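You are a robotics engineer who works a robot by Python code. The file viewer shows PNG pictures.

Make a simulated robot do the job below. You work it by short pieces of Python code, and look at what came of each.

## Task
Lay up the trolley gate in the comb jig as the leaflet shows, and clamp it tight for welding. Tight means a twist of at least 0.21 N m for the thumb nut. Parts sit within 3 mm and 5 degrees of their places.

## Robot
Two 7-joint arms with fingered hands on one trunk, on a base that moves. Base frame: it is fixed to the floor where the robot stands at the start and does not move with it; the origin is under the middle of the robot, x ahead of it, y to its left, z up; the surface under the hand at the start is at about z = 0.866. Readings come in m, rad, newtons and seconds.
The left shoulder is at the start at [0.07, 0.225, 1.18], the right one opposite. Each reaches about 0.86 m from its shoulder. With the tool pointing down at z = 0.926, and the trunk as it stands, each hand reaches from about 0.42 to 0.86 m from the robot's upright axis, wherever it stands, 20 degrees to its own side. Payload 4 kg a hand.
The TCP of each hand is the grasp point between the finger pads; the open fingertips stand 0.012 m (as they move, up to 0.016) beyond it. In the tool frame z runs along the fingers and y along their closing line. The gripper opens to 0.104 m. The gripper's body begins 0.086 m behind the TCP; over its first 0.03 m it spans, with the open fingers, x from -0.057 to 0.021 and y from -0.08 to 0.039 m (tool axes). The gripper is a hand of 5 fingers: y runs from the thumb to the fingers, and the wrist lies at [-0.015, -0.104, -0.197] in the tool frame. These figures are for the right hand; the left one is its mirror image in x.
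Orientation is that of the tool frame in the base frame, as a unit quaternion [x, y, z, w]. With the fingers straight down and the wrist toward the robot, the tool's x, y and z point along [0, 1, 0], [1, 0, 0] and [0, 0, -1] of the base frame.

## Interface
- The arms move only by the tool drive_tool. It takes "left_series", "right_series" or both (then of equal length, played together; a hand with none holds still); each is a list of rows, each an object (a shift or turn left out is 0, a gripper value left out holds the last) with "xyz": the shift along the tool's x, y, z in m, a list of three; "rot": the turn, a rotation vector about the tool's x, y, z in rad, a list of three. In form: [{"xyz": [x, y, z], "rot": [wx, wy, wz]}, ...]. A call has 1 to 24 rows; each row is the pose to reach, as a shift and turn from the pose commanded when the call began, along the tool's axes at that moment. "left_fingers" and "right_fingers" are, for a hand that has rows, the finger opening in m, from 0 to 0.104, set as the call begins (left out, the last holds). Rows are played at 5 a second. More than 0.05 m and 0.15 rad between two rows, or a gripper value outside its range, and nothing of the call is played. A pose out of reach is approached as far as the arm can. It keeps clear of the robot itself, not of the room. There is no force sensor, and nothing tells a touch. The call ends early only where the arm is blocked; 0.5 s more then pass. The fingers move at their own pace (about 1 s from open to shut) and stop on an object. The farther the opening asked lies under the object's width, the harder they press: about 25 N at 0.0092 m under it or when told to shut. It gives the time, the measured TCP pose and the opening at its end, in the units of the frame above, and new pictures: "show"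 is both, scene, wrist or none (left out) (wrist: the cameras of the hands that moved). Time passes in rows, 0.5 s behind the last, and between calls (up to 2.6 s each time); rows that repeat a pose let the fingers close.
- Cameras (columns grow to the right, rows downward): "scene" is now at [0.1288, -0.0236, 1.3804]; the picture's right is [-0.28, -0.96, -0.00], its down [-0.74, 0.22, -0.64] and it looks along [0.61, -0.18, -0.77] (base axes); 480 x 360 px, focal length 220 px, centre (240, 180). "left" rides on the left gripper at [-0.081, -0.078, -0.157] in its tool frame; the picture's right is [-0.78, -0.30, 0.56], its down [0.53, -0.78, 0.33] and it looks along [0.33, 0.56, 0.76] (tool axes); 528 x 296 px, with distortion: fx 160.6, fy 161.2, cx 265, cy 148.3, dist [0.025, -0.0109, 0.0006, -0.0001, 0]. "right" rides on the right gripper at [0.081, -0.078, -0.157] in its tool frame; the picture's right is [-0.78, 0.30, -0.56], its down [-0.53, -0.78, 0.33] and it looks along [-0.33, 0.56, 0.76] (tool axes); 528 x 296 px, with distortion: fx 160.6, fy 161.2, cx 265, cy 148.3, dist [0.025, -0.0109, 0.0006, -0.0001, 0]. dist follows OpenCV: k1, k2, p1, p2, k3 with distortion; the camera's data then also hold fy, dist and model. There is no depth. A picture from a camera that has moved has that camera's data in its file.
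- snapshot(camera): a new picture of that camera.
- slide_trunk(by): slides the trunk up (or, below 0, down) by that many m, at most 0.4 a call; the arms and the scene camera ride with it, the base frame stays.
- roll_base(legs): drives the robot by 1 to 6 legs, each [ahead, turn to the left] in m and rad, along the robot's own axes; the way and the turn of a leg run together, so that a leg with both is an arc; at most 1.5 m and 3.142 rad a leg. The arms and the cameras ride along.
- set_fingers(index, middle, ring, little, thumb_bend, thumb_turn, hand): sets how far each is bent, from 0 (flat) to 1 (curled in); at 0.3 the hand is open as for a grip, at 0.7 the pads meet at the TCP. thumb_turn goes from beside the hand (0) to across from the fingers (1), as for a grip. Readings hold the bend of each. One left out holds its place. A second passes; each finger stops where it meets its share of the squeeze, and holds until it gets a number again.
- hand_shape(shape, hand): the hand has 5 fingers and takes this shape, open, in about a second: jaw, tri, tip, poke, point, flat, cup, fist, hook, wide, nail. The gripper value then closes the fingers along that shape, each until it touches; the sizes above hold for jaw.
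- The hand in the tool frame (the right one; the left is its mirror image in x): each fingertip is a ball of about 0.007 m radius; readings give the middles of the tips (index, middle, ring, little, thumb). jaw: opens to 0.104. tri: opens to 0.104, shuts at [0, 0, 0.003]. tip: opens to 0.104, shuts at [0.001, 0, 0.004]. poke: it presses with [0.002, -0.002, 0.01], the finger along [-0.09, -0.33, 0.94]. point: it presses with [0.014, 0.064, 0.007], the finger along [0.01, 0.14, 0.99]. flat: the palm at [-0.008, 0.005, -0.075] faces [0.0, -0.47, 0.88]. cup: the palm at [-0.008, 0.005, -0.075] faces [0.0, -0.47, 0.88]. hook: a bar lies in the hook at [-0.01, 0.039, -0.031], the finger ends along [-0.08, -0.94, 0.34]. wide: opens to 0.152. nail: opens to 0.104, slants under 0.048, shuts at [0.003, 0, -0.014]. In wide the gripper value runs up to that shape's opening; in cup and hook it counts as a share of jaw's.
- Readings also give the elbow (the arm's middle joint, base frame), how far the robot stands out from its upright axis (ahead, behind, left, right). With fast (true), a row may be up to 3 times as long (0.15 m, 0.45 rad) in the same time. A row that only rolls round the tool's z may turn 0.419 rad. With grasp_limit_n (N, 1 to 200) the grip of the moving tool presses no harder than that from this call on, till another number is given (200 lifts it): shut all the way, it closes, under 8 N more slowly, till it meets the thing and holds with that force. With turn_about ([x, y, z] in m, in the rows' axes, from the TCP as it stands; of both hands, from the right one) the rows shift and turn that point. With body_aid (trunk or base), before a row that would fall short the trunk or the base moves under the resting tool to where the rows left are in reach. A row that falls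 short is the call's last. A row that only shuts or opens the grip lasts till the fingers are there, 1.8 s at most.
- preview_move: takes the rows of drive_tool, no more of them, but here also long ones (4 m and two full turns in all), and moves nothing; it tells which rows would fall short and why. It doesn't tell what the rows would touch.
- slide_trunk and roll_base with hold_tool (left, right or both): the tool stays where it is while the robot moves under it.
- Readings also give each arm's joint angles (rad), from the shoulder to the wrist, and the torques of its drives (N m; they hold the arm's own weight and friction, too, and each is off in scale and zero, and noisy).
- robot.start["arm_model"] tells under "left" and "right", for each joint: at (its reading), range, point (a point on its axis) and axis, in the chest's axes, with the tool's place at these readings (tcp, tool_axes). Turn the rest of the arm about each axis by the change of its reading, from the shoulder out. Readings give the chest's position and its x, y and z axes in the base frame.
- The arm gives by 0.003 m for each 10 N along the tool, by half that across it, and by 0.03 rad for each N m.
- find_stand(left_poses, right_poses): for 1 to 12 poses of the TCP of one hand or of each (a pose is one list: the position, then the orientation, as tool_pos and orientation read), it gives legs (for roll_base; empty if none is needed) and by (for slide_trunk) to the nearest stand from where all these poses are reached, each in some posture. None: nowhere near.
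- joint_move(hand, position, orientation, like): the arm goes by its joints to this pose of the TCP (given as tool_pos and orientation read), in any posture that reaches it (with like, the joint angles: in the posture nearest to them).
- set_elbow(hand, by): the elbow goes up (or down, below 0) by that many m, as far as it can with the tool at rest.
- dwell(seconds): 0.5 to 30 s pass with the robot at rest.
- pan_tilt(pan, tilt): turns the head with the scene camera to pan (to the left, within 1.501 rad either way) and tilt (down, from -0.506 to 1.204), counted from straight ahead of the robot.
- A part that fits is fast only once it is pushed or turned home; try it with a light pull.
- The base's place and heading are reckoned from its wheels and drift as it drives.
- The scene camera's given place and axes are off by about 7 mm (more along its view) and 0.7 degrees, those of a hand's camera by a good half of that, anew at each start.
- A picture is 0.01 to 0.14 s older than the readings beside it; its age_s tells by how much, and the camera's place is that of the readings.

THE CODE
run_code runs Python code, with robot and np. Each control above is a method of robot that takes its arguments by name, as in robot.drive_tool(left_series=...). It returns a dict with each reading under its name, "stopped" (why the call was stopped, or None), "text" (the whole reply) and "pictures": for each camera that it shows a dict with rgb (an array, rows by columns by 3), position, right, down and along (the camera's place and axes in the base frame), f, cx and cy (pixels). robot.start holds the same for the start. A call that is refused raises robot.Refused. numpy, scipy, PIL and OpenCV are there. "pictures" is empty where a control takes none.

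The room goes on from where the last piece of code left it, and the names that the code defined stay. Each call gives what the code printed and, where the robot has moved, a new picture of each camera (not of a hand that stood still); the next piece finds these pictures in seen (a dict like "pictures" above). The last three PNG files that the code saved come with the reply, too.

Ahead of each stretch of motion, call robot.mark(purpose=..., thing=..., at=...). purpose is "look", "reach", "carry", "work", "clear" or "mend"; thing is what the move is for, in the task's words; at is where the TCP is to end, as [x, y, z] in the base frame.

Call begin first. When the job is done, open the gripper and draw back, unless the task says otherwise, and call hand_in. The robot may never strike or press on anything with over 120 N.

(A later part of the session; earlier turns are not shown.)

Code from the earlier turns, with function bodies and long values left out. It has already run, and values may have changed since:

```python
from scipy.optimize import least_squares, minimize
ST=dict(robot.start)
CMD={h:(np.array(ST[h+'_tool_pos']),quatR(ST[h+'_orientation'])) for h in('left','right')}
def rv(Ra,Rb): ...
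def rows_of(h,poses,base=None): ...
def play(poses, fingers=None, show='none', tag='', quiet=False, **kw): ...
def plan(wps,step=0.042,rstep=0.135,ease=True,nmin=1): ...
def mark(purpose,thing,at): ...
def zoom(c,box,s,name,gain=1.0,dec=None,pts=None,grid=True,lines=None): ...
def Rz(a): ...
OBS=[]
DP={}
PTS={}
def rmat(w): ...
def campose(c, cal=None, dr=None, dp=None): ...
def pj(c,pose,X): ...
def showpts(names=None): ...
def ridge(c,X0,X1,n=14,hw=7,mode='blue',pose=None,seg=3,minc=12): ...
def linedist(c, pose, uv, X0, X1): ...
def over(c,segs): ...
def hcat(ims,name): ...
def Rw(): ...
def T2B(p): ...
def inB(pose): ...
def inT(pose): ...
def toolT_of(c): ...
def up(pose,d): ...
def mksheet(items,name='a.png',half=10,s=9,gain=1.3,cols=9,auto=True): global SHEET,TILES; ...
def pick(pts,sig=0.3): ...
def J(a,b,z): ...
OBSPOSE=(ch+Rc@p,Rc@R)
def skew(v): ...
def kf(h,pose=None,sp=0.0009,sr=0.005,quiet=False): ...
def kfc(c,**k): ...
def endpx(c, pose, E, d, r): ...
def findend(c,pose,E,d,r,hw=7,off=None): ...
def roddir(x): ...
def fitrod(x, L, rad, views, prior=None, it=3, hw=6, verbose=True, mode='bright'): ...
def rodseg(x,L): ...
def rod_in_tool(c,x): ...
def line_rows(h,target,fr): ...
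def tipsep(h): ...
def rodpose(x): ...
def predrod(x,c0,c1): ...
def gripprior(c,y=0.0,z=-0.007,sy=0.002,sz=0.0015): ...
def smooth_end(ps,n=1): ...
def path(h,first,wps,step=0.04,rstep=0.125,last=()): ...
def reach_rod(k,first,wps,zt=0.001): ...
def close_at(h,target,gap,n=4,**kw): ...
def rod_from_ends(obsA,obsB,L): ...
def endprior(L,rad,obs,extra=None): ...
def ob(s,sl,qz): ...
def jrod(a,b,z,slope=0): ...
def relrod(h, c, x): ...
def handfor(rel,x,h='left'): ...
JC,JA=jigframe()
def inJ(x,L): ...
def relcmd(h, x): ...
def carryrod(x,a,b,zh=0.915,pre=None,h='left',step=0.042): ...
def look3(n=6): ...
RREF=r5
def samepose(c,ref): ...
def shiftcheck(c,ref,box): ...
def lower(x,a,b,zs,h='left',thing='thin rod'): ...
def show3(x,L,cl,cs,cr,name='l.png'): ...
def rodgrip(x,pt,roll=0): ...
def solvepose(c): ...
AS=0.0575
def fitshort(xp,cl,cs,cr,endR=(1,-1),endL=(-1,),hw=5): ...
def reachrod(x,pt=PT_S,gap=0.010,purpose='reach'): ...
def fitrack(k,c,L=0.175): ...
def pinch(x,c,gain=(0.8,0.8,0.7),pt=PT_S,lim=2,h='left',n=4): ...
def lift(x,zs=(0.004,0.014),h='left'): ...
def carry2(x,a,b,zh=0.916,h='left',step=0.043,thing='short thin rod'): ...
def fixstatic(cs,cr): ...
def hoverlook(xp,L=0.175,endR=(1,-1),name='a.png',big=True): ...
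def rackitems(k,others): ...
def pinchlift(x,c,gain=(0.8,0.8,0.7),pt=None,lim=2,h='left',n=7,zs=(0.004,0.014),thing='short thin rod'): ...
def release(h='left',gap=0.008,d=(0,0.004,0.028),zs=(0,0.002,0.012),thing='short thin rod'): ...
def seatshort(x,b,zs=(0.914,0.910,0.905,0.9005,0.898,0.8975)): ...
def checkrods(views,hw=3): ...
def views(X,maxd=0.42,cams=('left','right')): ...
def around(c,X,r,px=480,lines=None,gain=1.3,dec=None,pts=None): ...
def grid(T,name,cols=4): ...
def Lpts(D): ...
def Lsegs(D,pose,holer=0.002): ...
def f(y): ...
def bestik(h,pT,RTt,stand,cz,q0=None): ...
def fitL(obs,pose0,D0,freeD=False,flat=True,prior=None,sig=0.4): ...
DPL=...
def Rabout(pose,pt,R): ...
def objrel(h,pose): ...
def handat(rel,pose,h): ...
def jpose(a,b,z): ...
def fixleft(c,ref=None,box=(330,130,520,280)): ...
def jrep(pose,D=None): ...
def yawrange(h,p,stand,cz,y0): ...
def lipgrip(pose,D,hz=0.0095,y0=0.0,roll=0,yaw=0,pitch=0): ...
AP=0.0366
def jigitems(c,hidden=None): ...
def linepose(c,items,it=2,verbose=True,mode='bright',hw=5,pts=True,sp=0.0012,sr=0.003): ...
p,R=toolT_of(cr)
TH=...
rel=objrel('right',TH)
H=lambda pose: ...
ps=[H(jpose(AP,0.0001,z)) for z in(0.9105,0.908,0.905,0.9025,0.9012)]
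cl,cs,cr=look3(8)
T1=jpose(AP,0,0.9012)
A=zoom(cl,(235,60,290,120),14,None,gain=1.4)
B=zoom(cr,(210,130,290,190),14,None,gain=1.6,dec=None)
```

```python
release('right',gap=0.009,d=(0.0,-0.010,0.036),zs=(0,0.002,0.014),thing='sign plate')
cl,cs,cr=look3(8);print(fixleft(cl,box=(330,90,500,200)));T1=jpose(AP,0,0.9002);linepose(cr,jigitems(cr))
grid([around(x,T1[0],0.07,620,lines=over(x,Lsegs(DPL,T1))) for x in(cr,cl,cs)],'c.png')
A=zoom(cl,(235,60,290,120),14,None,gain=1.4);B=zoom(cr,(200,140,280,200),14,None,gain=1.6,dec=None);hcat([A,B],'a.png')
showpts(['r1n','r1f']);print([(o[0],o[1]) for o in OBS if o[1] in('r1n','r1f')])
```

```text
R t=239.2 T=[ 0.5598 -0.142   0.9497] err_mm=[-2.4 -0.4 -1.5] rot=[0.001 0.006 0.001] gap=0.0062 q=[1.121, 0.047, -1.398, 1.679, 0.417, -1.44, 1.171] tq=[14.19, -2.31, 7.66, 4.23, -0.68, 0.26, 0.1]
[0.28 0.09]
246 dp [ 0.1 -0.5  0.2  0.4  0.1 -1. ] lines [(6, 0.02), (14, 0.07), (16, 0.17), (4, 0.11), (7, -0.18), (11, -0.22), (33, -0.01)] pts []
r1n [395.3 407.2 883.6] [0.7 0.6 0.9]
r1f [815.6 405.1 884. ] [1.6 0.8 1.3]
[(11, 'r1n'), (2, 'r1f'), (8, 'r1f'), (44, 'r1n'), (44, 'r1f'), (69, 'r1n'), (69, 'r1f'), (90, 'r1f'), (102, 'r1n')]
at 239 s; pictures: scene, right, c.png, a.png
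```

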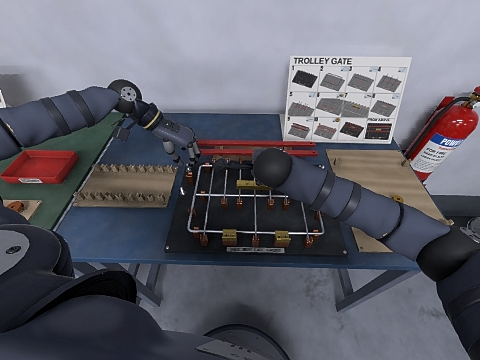

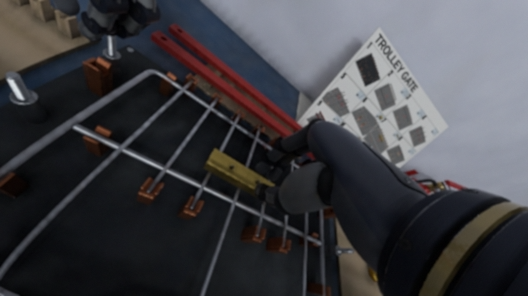

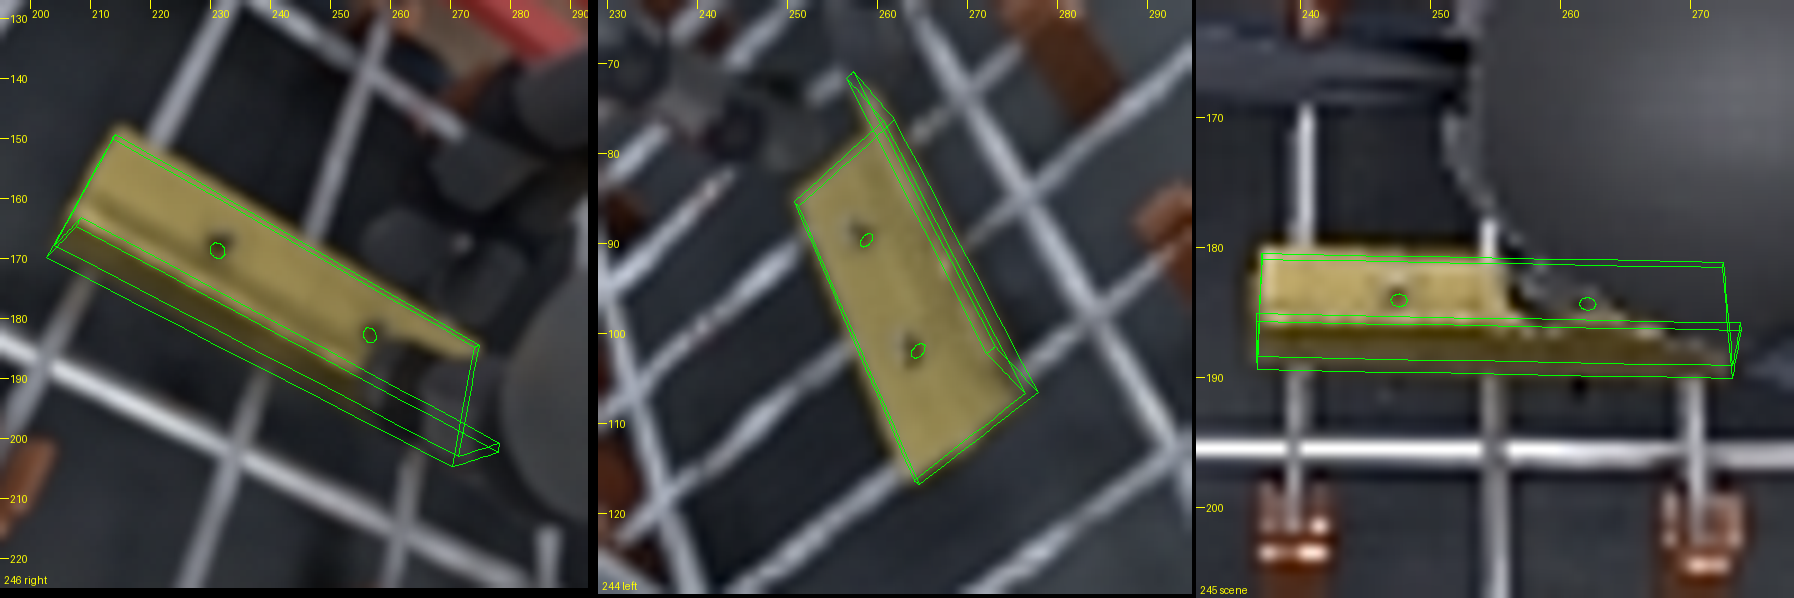

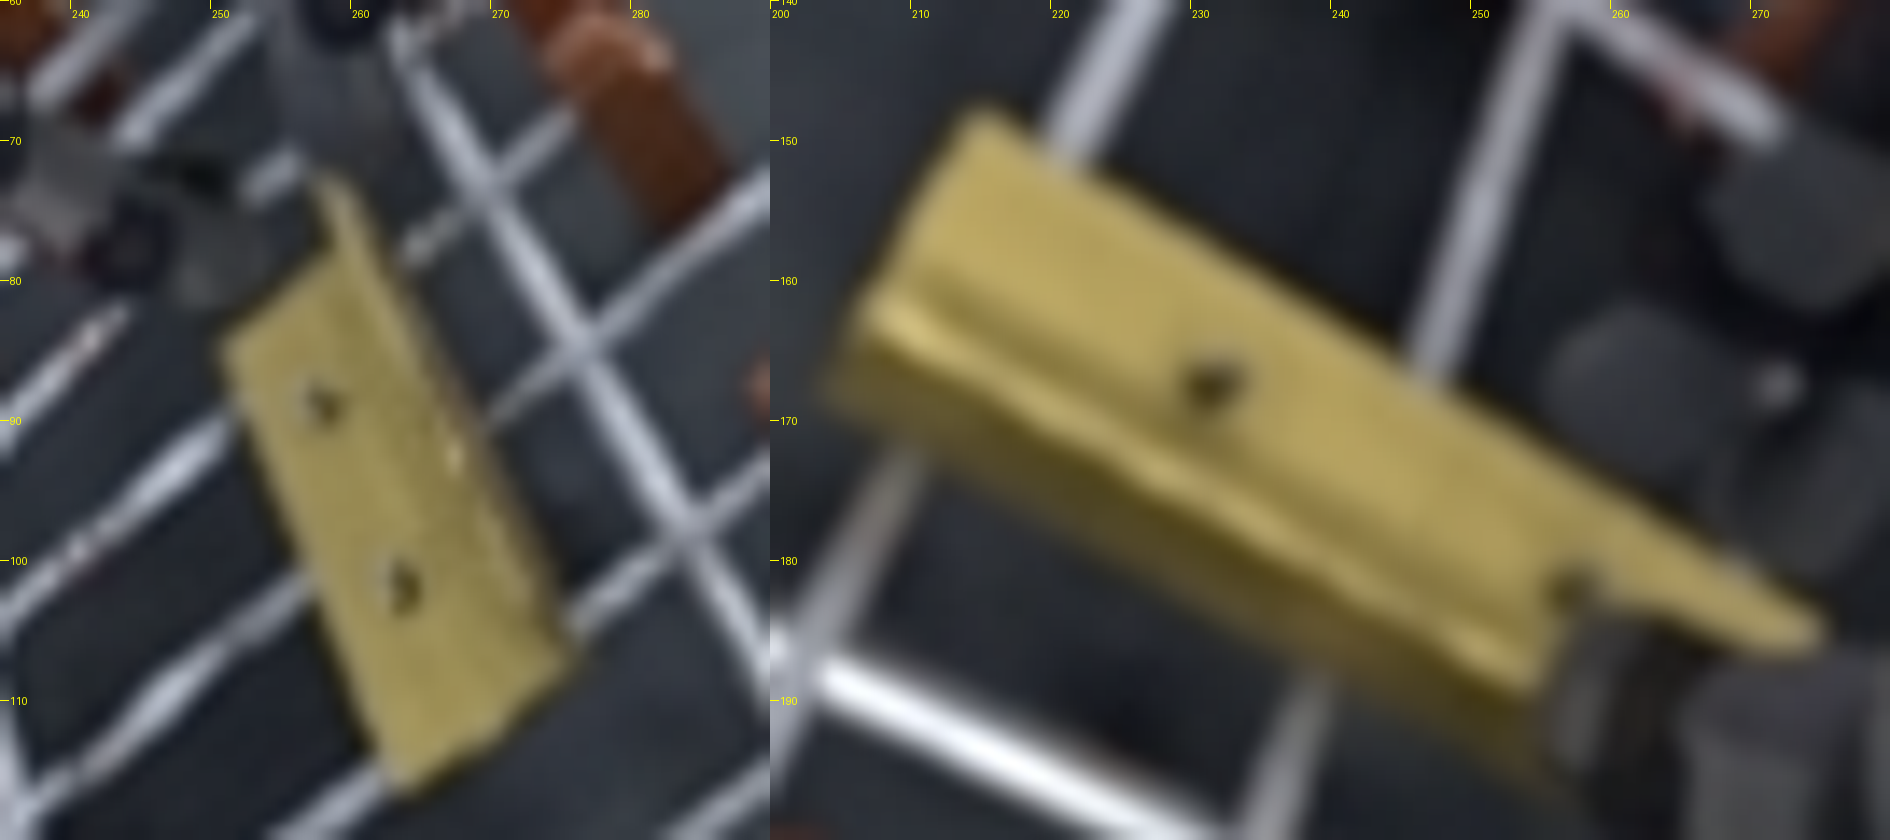

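```python
TH,_=fitL({cl['id']:dict(btL=(263.5,117),hL=(263.7,102),hR=(258,89),fbL=(276.3,107,0.6),btR=(250.5,84.8,0.6)),cr['id']:dict(btL=(214.8,147.2,0.6),hL=(231.3,167.4),hR=(257,182.3),fbL=(203.2,168.3,0.6),btR=(275.6,184.5,0.6))},T1,DPL,flat=False);jrep(TH,DPL)
LH=0.419
XR1=np.r_[(PTS['r1n']+PTS['r1f'])/2,np.arctan2(*(PTS['r1f']-PTS['r1n'])[[1,0]]),0];XR1[2]=0.8838;print(XR1)
G=rodgrip(XR1,(-0.0006,0,0.0033));p0,R0=inT(CMD['left'])
ps=path('left',[],[inB((G[0]+[0,-0.05,0.07],G[1])),inB((G[0]+[0,-0.008,0.044],G[1])),inB(up(G,0.024))],step=0.044,last=[inB(up(G,z)) for z in(0.011,0.003,0,0)])
OB=(np.array([0.592,-0.449,0.976]),Rw().T@OBSPOSE[1] if False else toolT_of(RREF)[1])
pr=plan({'right':[inB((np.array([0.565,-0.20,0.968]),inT(CMD['right'])[1]@rmat(rv(inT(CMD['right'])[1],OB[1])*0.15))),inB(OB)]},step=0.035,rstep=0.12)['right']
n=max(len(ps),len(pr));print(len(ps),len(pr));ps=ps+[ps[-1]]*(n-len(ps));pr=pr+[pr[-1]]*(n-len(pr))
pv=robot.preview_move(right_series=rows_of('right',pr),left_series=rows_of('left',ps));print(pv['text'][:100])
if 'every row is in reach' in pv['text']:
    mark('reach','hinge rod',T2B(G[0]));play({'right':pr,'left':ps},{'left':0.013},tag='hinge')
    cl,cs,cr=look3(8);print(rod_in_tool(cl,XR1))
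    zoom(cl,(150,0,528,296),4,'l.png',lines=over(cl,rodseg(XR1,LH)));zoom(cs,(30,120,130,250),8,'s.png',lines=over(cs,rodseg(XR1,LH)))
    zoom(cr,(0,0,300,200),5,'r.png')
```

```text
o [ 580.  -133.9  902.6] rot deg [-0.85  2.49 -1.7 ] D [110.   19.8  13.6   2.    2.2  17.8  44.4] res [-0.2, -0.1, 0.1, 0.0, 0.3, 0.2, 0.4, -0.0, -0.0, -0.1, -0.1, 0.5, 0.3, -0.0, 0.1, -0.1, -0.1, -0.4, -0.1, -0.0]
holes J [array([ 37.6,  23.1, 902.2]), array([ 36.5, -21.2, 902.9])] rot(J) deg [-0.9  2.5 -1.4]
[ 0.6054  0.4062  0.8838 -0.0051  0.    ]
14 10
every row is in reach
left fingertips at the last pose, as now bent (base frame): [[0.669, 0.261, 0.
R t=243.0 T=[ 0.5923 -0.4477  0.9763] err_mm=[0.3 1.3 0.3] rot=[0.003 0.003 0.002] gap=0.0062 q=[1.161, 0.545, -1.037, 1.033, 1.897, -1.114, -0.805] tq=[17.98, 1.17, 7.36, 3.84, 0.84, 0.24, 0.02]
L t=243.0 T=[0.6061 0.4064 0.8859] err_mm=[-0.1  0.2 -1.2] rot=[ 0.002 -0.006 -0.001] gap=0.0109 q=[0.864, 1.381, -1.258, 0.62, 2.382, -1.576, -2.077] tq=[7.82, 12.81, 3.21, -1.21, 1.0, -0.42, -0.07]
(array([-0.0004, -0.0001,  0.0022]), array([ 0.9993,  0.0091, -0.0353]))
at 243 s; pictures: scene, right, left, l.png, s.png, r.png
```

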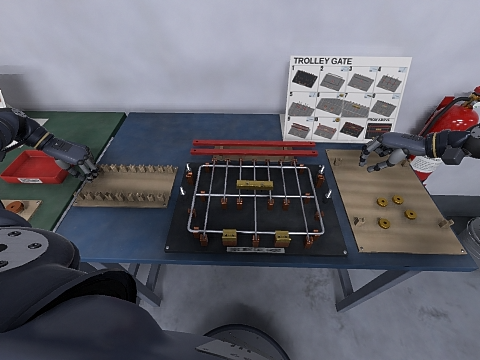

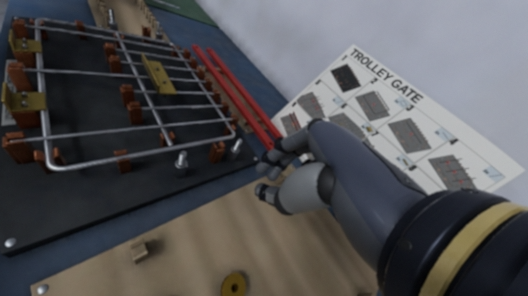

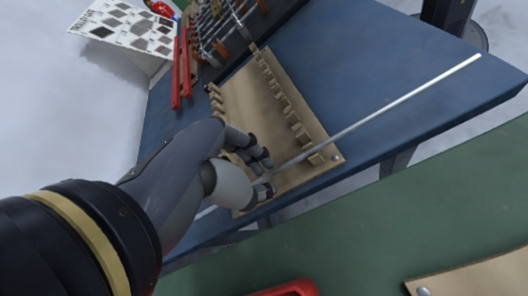

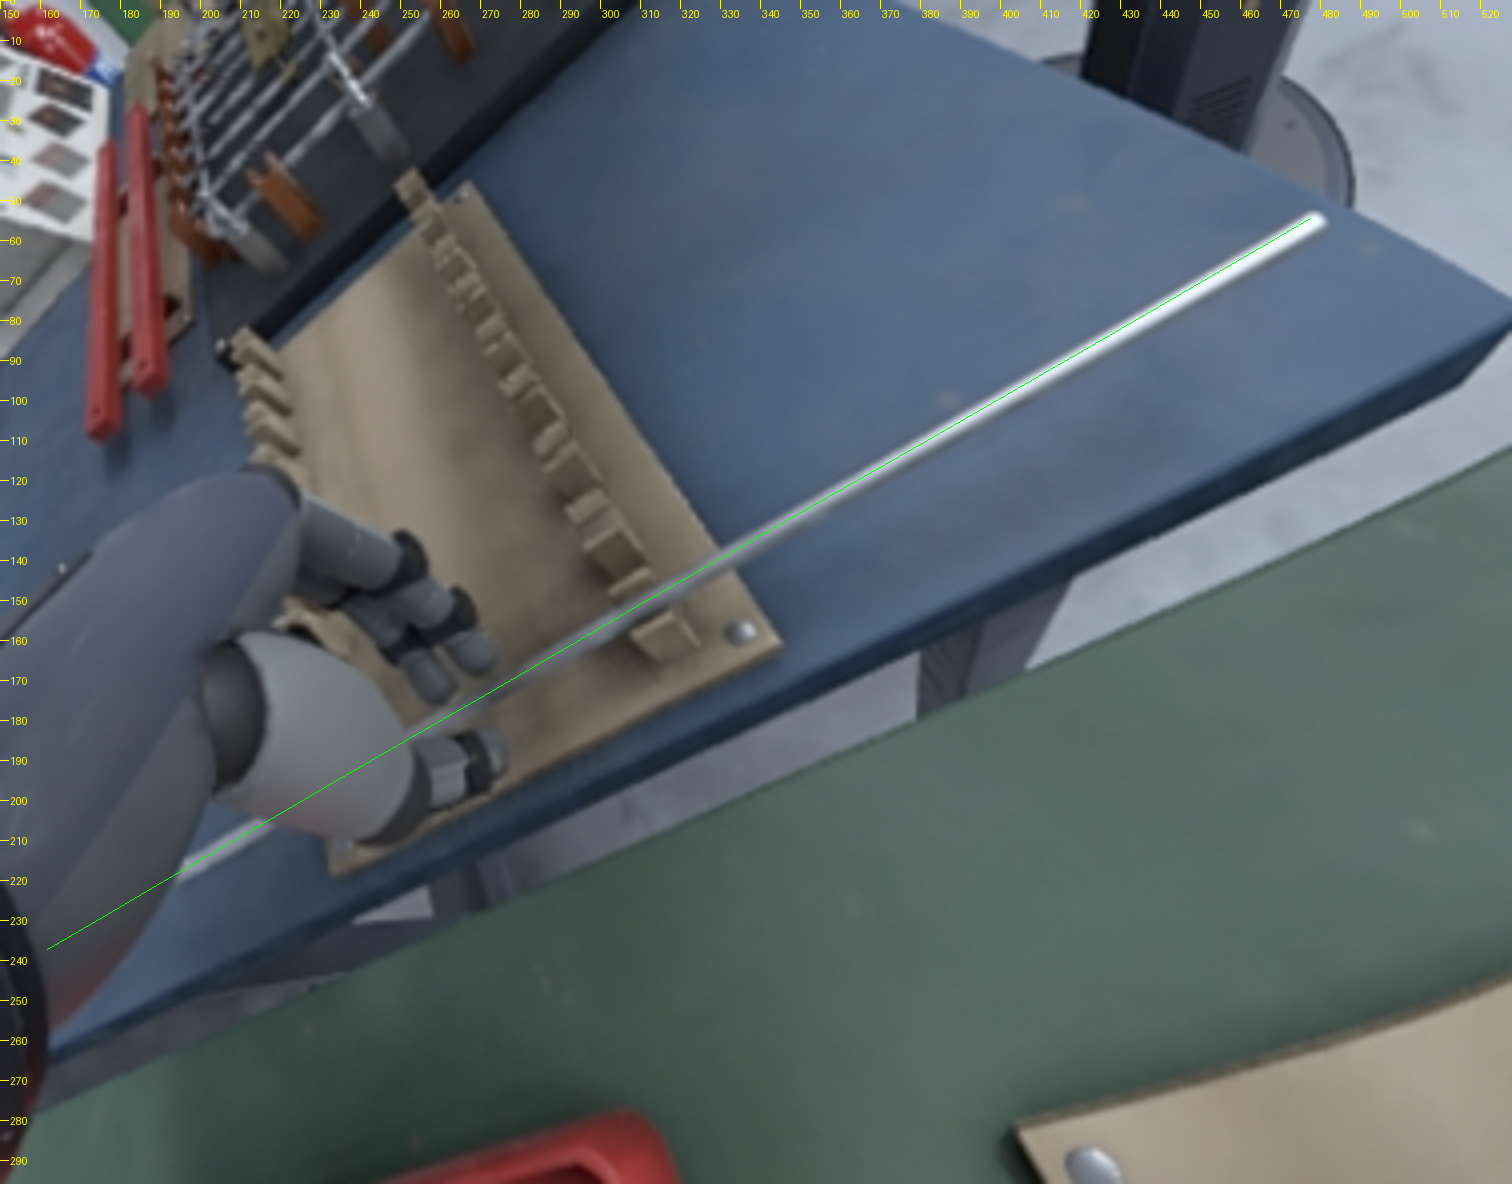

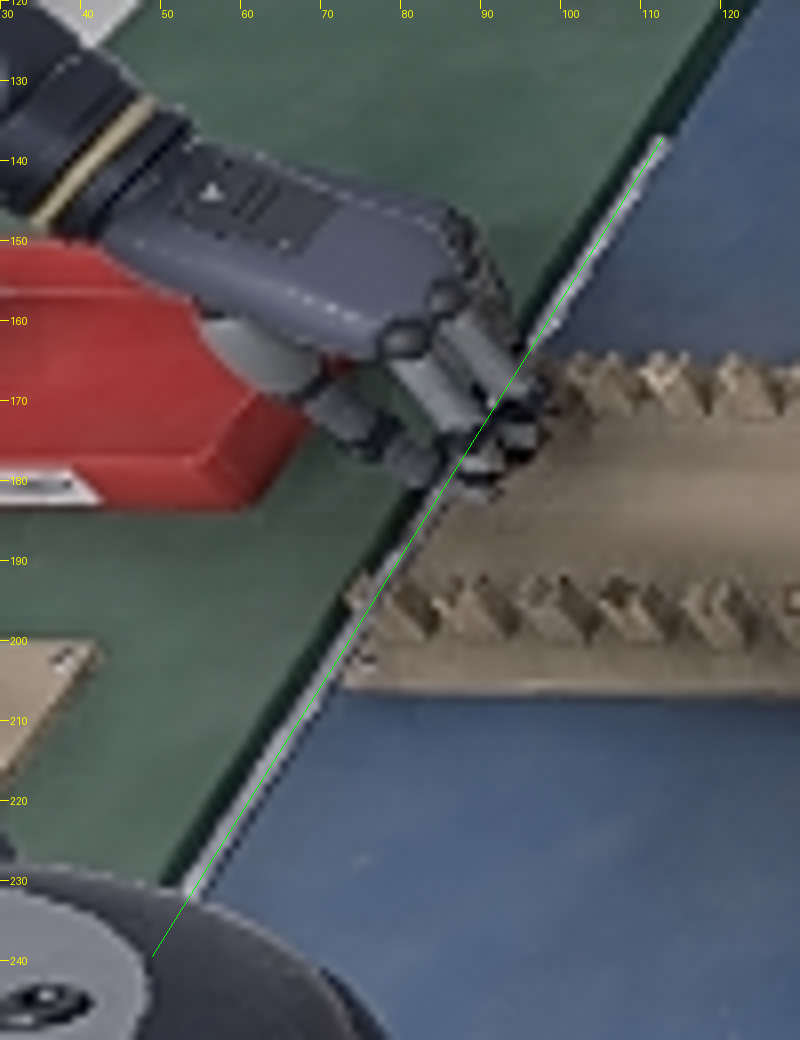

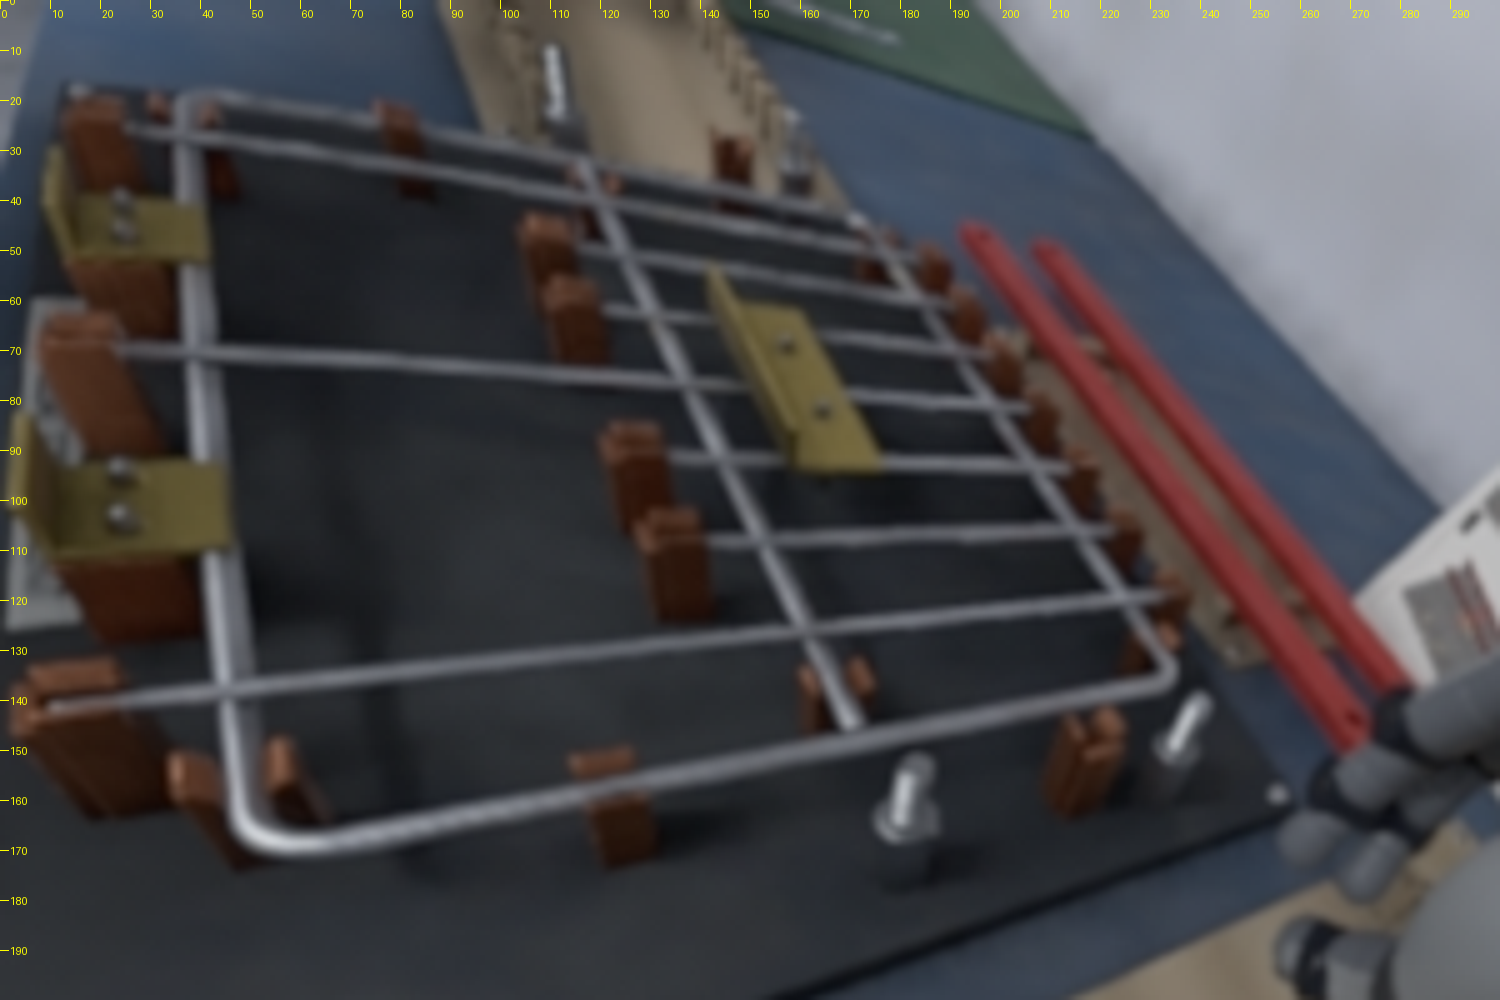

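```python
mksheet([(cr,'sBR stFR stBR t3 t4 t1 t2 hAR n1 trFL sFR pinL pinR')],'b.png',half=9,s=9,cols=13)
linepose(cr,jigitems(cr),pts=False)
A=zoom(cr,(130,45,190,105),14,None,gain=1.5);B=zoom(cr,(130,45,190,105),14,None,gain=1.5,lines=over(cr,Lsegs(DPL,jpose(AP,0,0.9005))));hcat([A,B],'a.png')
```

```text
249 dp [ 0.3 -0.8 -0.3 -0.6 -0.7 -0.3] lines [(17, -0.19), (17, -0.07), (17, 0.24), (11, 0.16), (11, 0.14), (8, -0.25), (11, -0.08), (33, -0.04)] pts []
at 243 s; pictures: a.png
```

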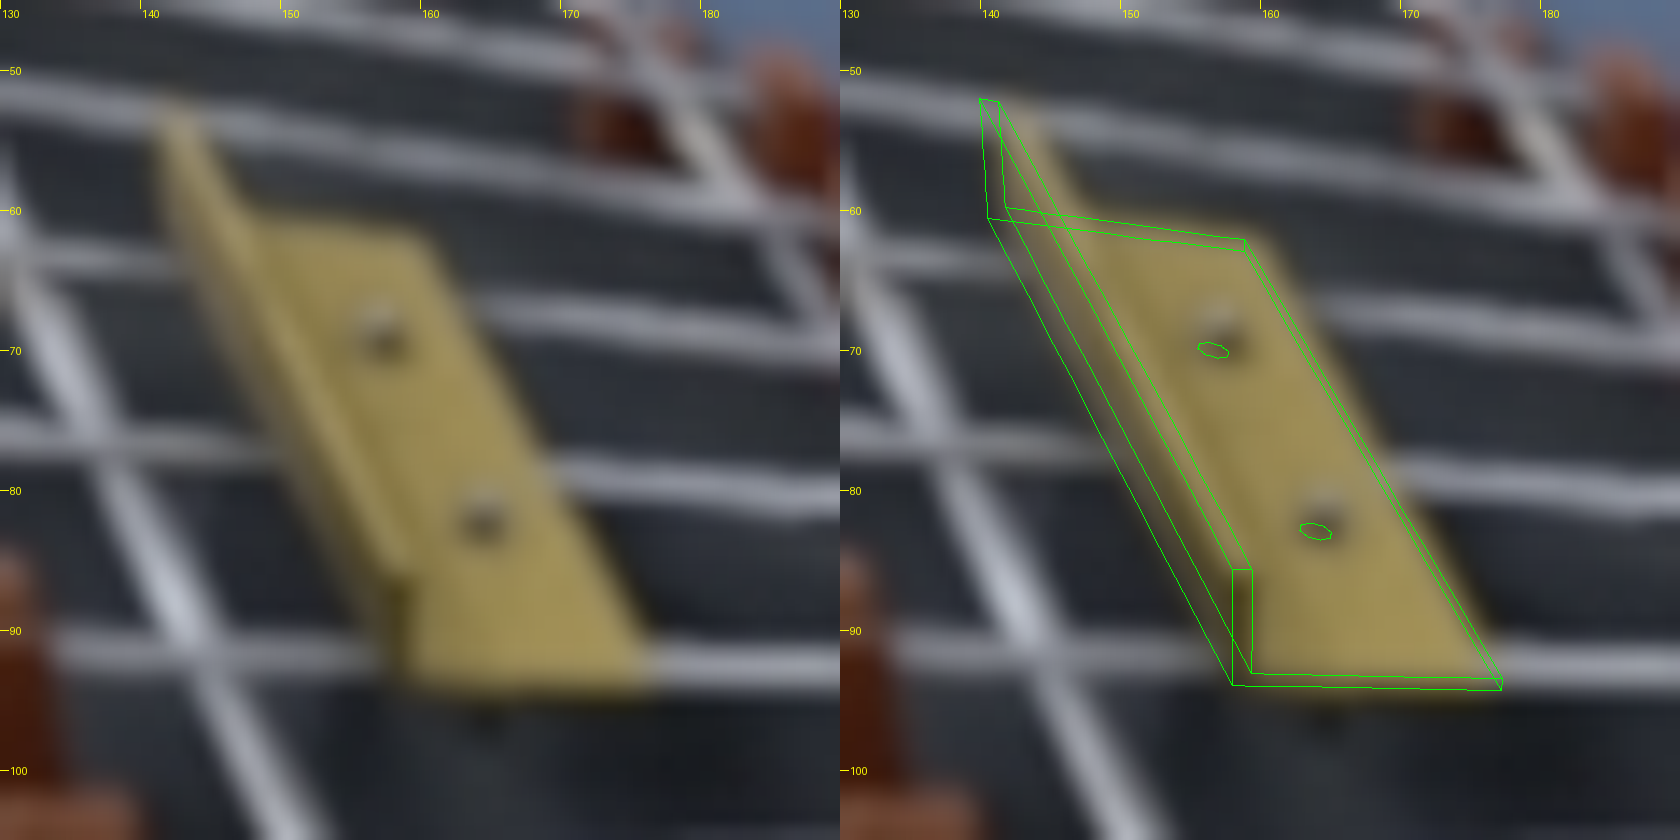

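```python
RREF=cr;SREF=cs;campose(cs)
p,R=CMD['left'];p=p+R@np.array([-0.0004,0,0.0]);mark('carry','hinge rod',T2B(J(0.064,0,0.912)))
play({'left':[(p,R)]*7+[(p+[0,0,z],R) for z in(0.003,0.009,0.015)]},{'left':0.0},tag='pinch',grasp_limit_n=4);print('sep',tipsep('left'),ST['left_fingertips'])
y=XR1.copy();y[2]+=0.015
cl,cs,cr=look3(6);fixstatic(cs,cr)
x=fitrod(y,LH,0.003,[(cl,[(-0.2,-0.09),(0.1,0.125)],[-1]),(cs,[(-0.18,-0.09),(0.08,0.2)],[1])],it=3,hw=6,prior=gripprior(cl,0,0.002,0.001,0.003));print(x,rod_in_tool(cl,x))
zoom(cl,(150,0,528,296),4,'l.png',lines=over(cl,rodseg(x,LH)));zoom(cs,(30,120,130,250),8,'s.png',lines=over(cs,rodseg(x,LH)))
```

```text
L t=245.7 T=[0.6051 0.4071 0.9026] err_mm=[-0.7  0.9  0.5] rot=[ 0.002 -0.006 -0.001] gap=0.001 q=[0.883, 1.414, -1.243, 0.665, 2.361, -1.587, -2.046] tq=[7.44, 12.14, 3.63, -1.46, 1.15, -0.54, -0.08]
sep 0.01645 [[-0.0082, 0.0086, 0.0041], [0.0087, 0.0075, 0.0037], [0.0246, -0.0057, -0.0618], [0.0362, -0.0066, -0.0675], [0.0002, -0.0084, 0.0028]]
  lines [(250, 16, -0.03, 0.19), (251, 26, 0.03, 0.05)] ends [(250, -1, -0.01), (251, 1, -0.1)]
[0.6058 0.4077 0.8989 0.0134 0.0077] (array([ 0.0009, -0.    ,  0.0028]), array([ 0.9991, -0.0078, -0.0424]))
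at 246 s; pictures: scene, left, l.png, s.png
```

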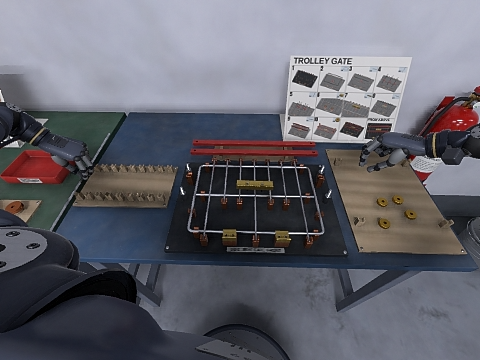

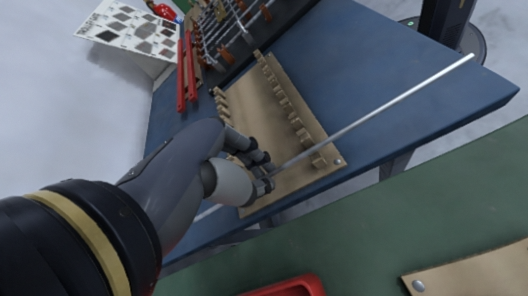

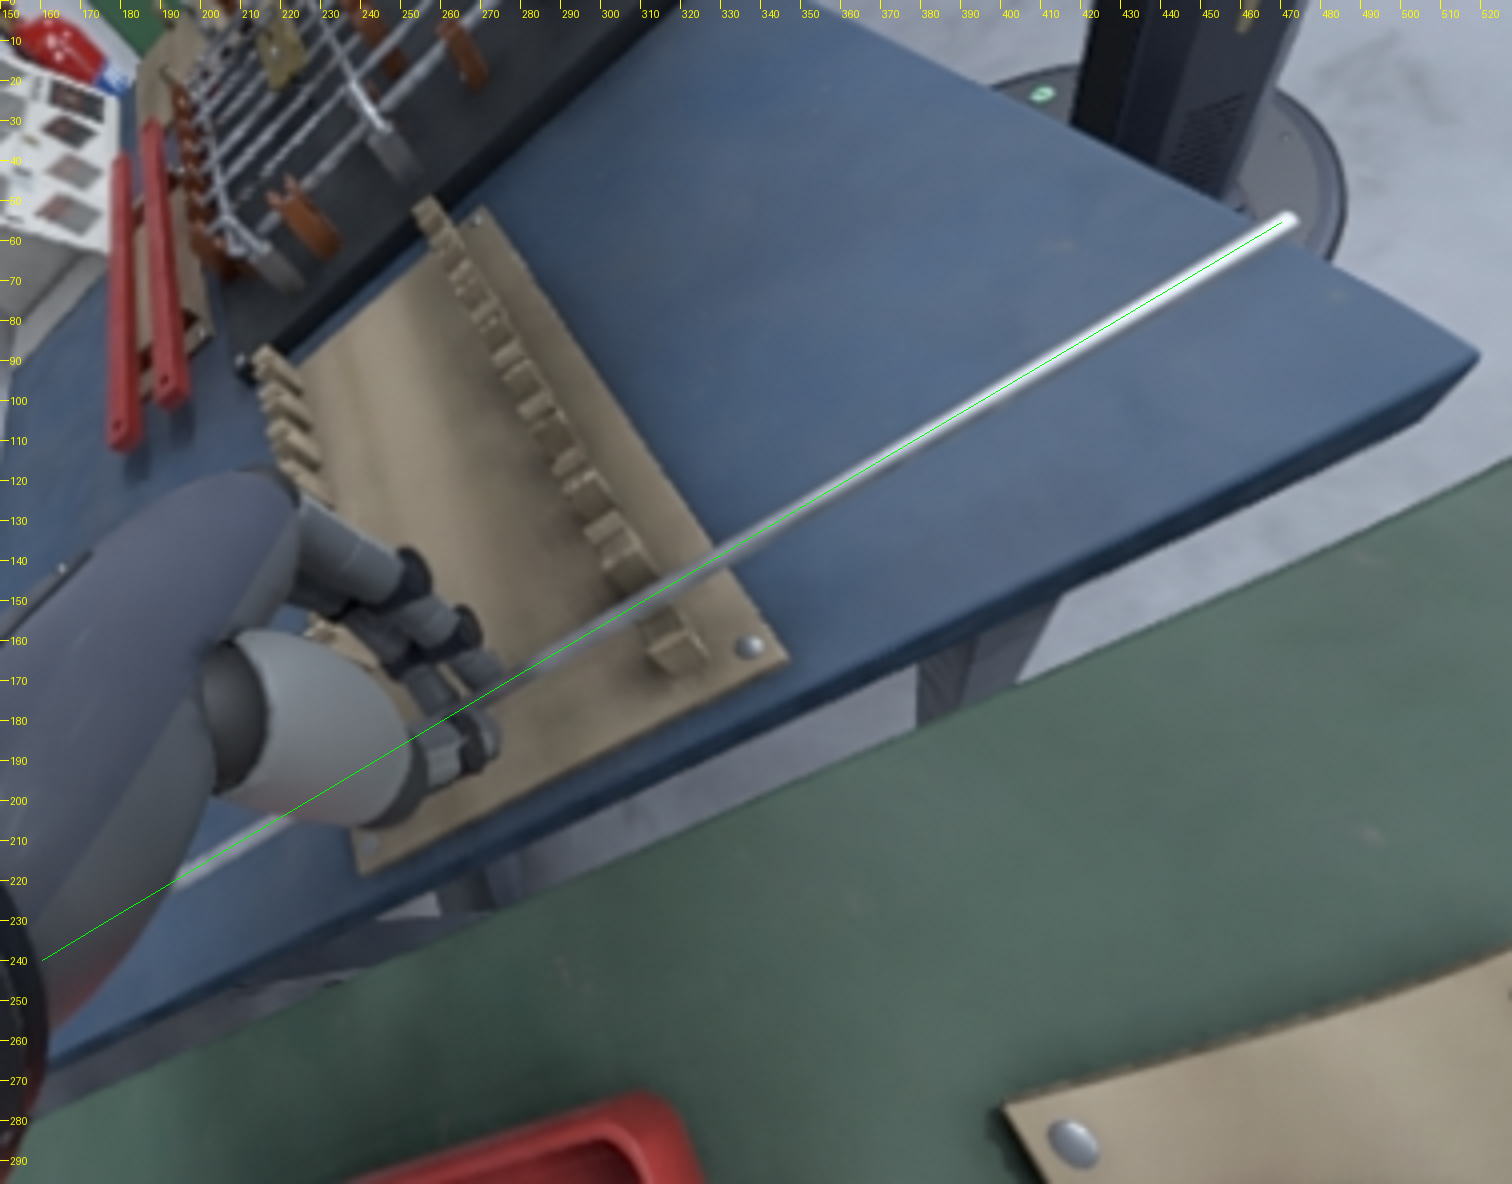

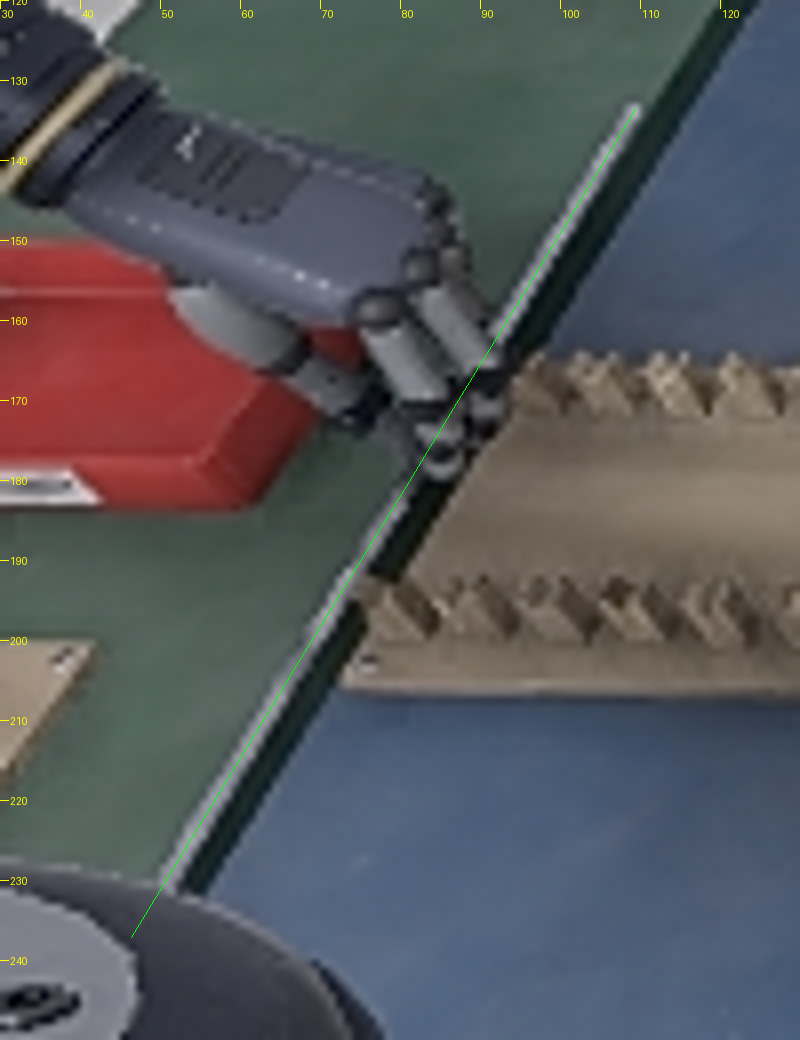

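```python
XH=x;rel=relcmd('left',XH);AH=0.064
def hrod(a,b,z,dyaw=0,slope=0): return np.r_[J(a,b,z),np.radians(JA+90+dyaw),np.radians(slope)]
Tn=hrod(AH,0,0.922);N=22;ps=[]
for i in range(1,N+1):
    t=i/N
    sm=lambda t:(lambda u:u*u*(3-2*u))(np.clip(t,0,1))
    s=sm((t-0.06)/0.88);r_=sm((t-0.06)/0.84)
    y=XH+(Tn-XH)*s;y[3]=XH[3]+(Tn[3]-XH[3])*r_
    y[2]=XH[2]+(0.957-XH[2])*sm(t/0.24)+(Tn[2]-0.957)*sm((t-0.76)/0.24)
    ps.append(handfor(rel,y))
    if i%2==0: print(np.round(y,3))
rows=rows_of('left',ps);print(max(np.linalg.norm(np.diff([r['xyz'] for r in rows],axis=0),axis=1)),max(np.linalg.norm(np.diff([r['rot'] for r in rows],axis=0),axis=1)))
pv=robot.preview_move(left_series=rows);print(pv['text'][:100])
if 'every row is in reach' in pv['text']:
    play({'left':ps},tag='hinge hover');print(tipsep('left'))
    cl,cs,cr=look3(8);fixstatic(cs,cr)
    zoom(cl,(0,0,528,296),3,'l.png',lines=over(cl,rodseg(Tn,LH)));zoom(cs,(170,130,340,230),8,'s.png',lines=over(cs,rodseg(Tn,LH)))
    zoom(cr,(100,0,280,190),6,'r.png',lines=over(cr,rodseg(Tn,LH)))
```

```text
[0.606 0.406 0.918 0.02  0.008]
[0.606 0.379 0.948 0.102 0.007]
[0.606 0.328 0.957 0.262 0.007]
[0.606 0.258 0.957 0.475 0.006]
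[0.606 0.178 0.957 0.719 0.004]
[0.606 0.094 0.957 0.97  0.003]
[0.607 0.014 0.957 1.203 0.002]
[ 0.607 -0.055  0.957  1.396  0.001]
[ 0.607 -0.107  0.952  1.525  0.   ]
[ 0.607 -0.133  0.933  1.566  0.   ]
[ 0.607 -0.135  0.922  1.566  0.   ]
0.04175973973391281 0.12590461015913648
every row is in reach
left fingertips at the last pose, as now bent (base frame): [[0.576, -0.268, 0
L t=250.5 T=[ 0.6083 -0.1345  0.9248] err_mm=[-0.3  0.5 -0.3] rot=[-0.001  0.    -0.002] gap=0.0016 q=[0.944, 0.689, -1.124, 1.937, 0.494, -1.616, 1.421] tq=[14.92, 3.47, 5.68, 3.5, -0.46, 0.31, -0.03]
0.0182
at 251 s; pictures: scene, left, l.png, s.png, r.png
```

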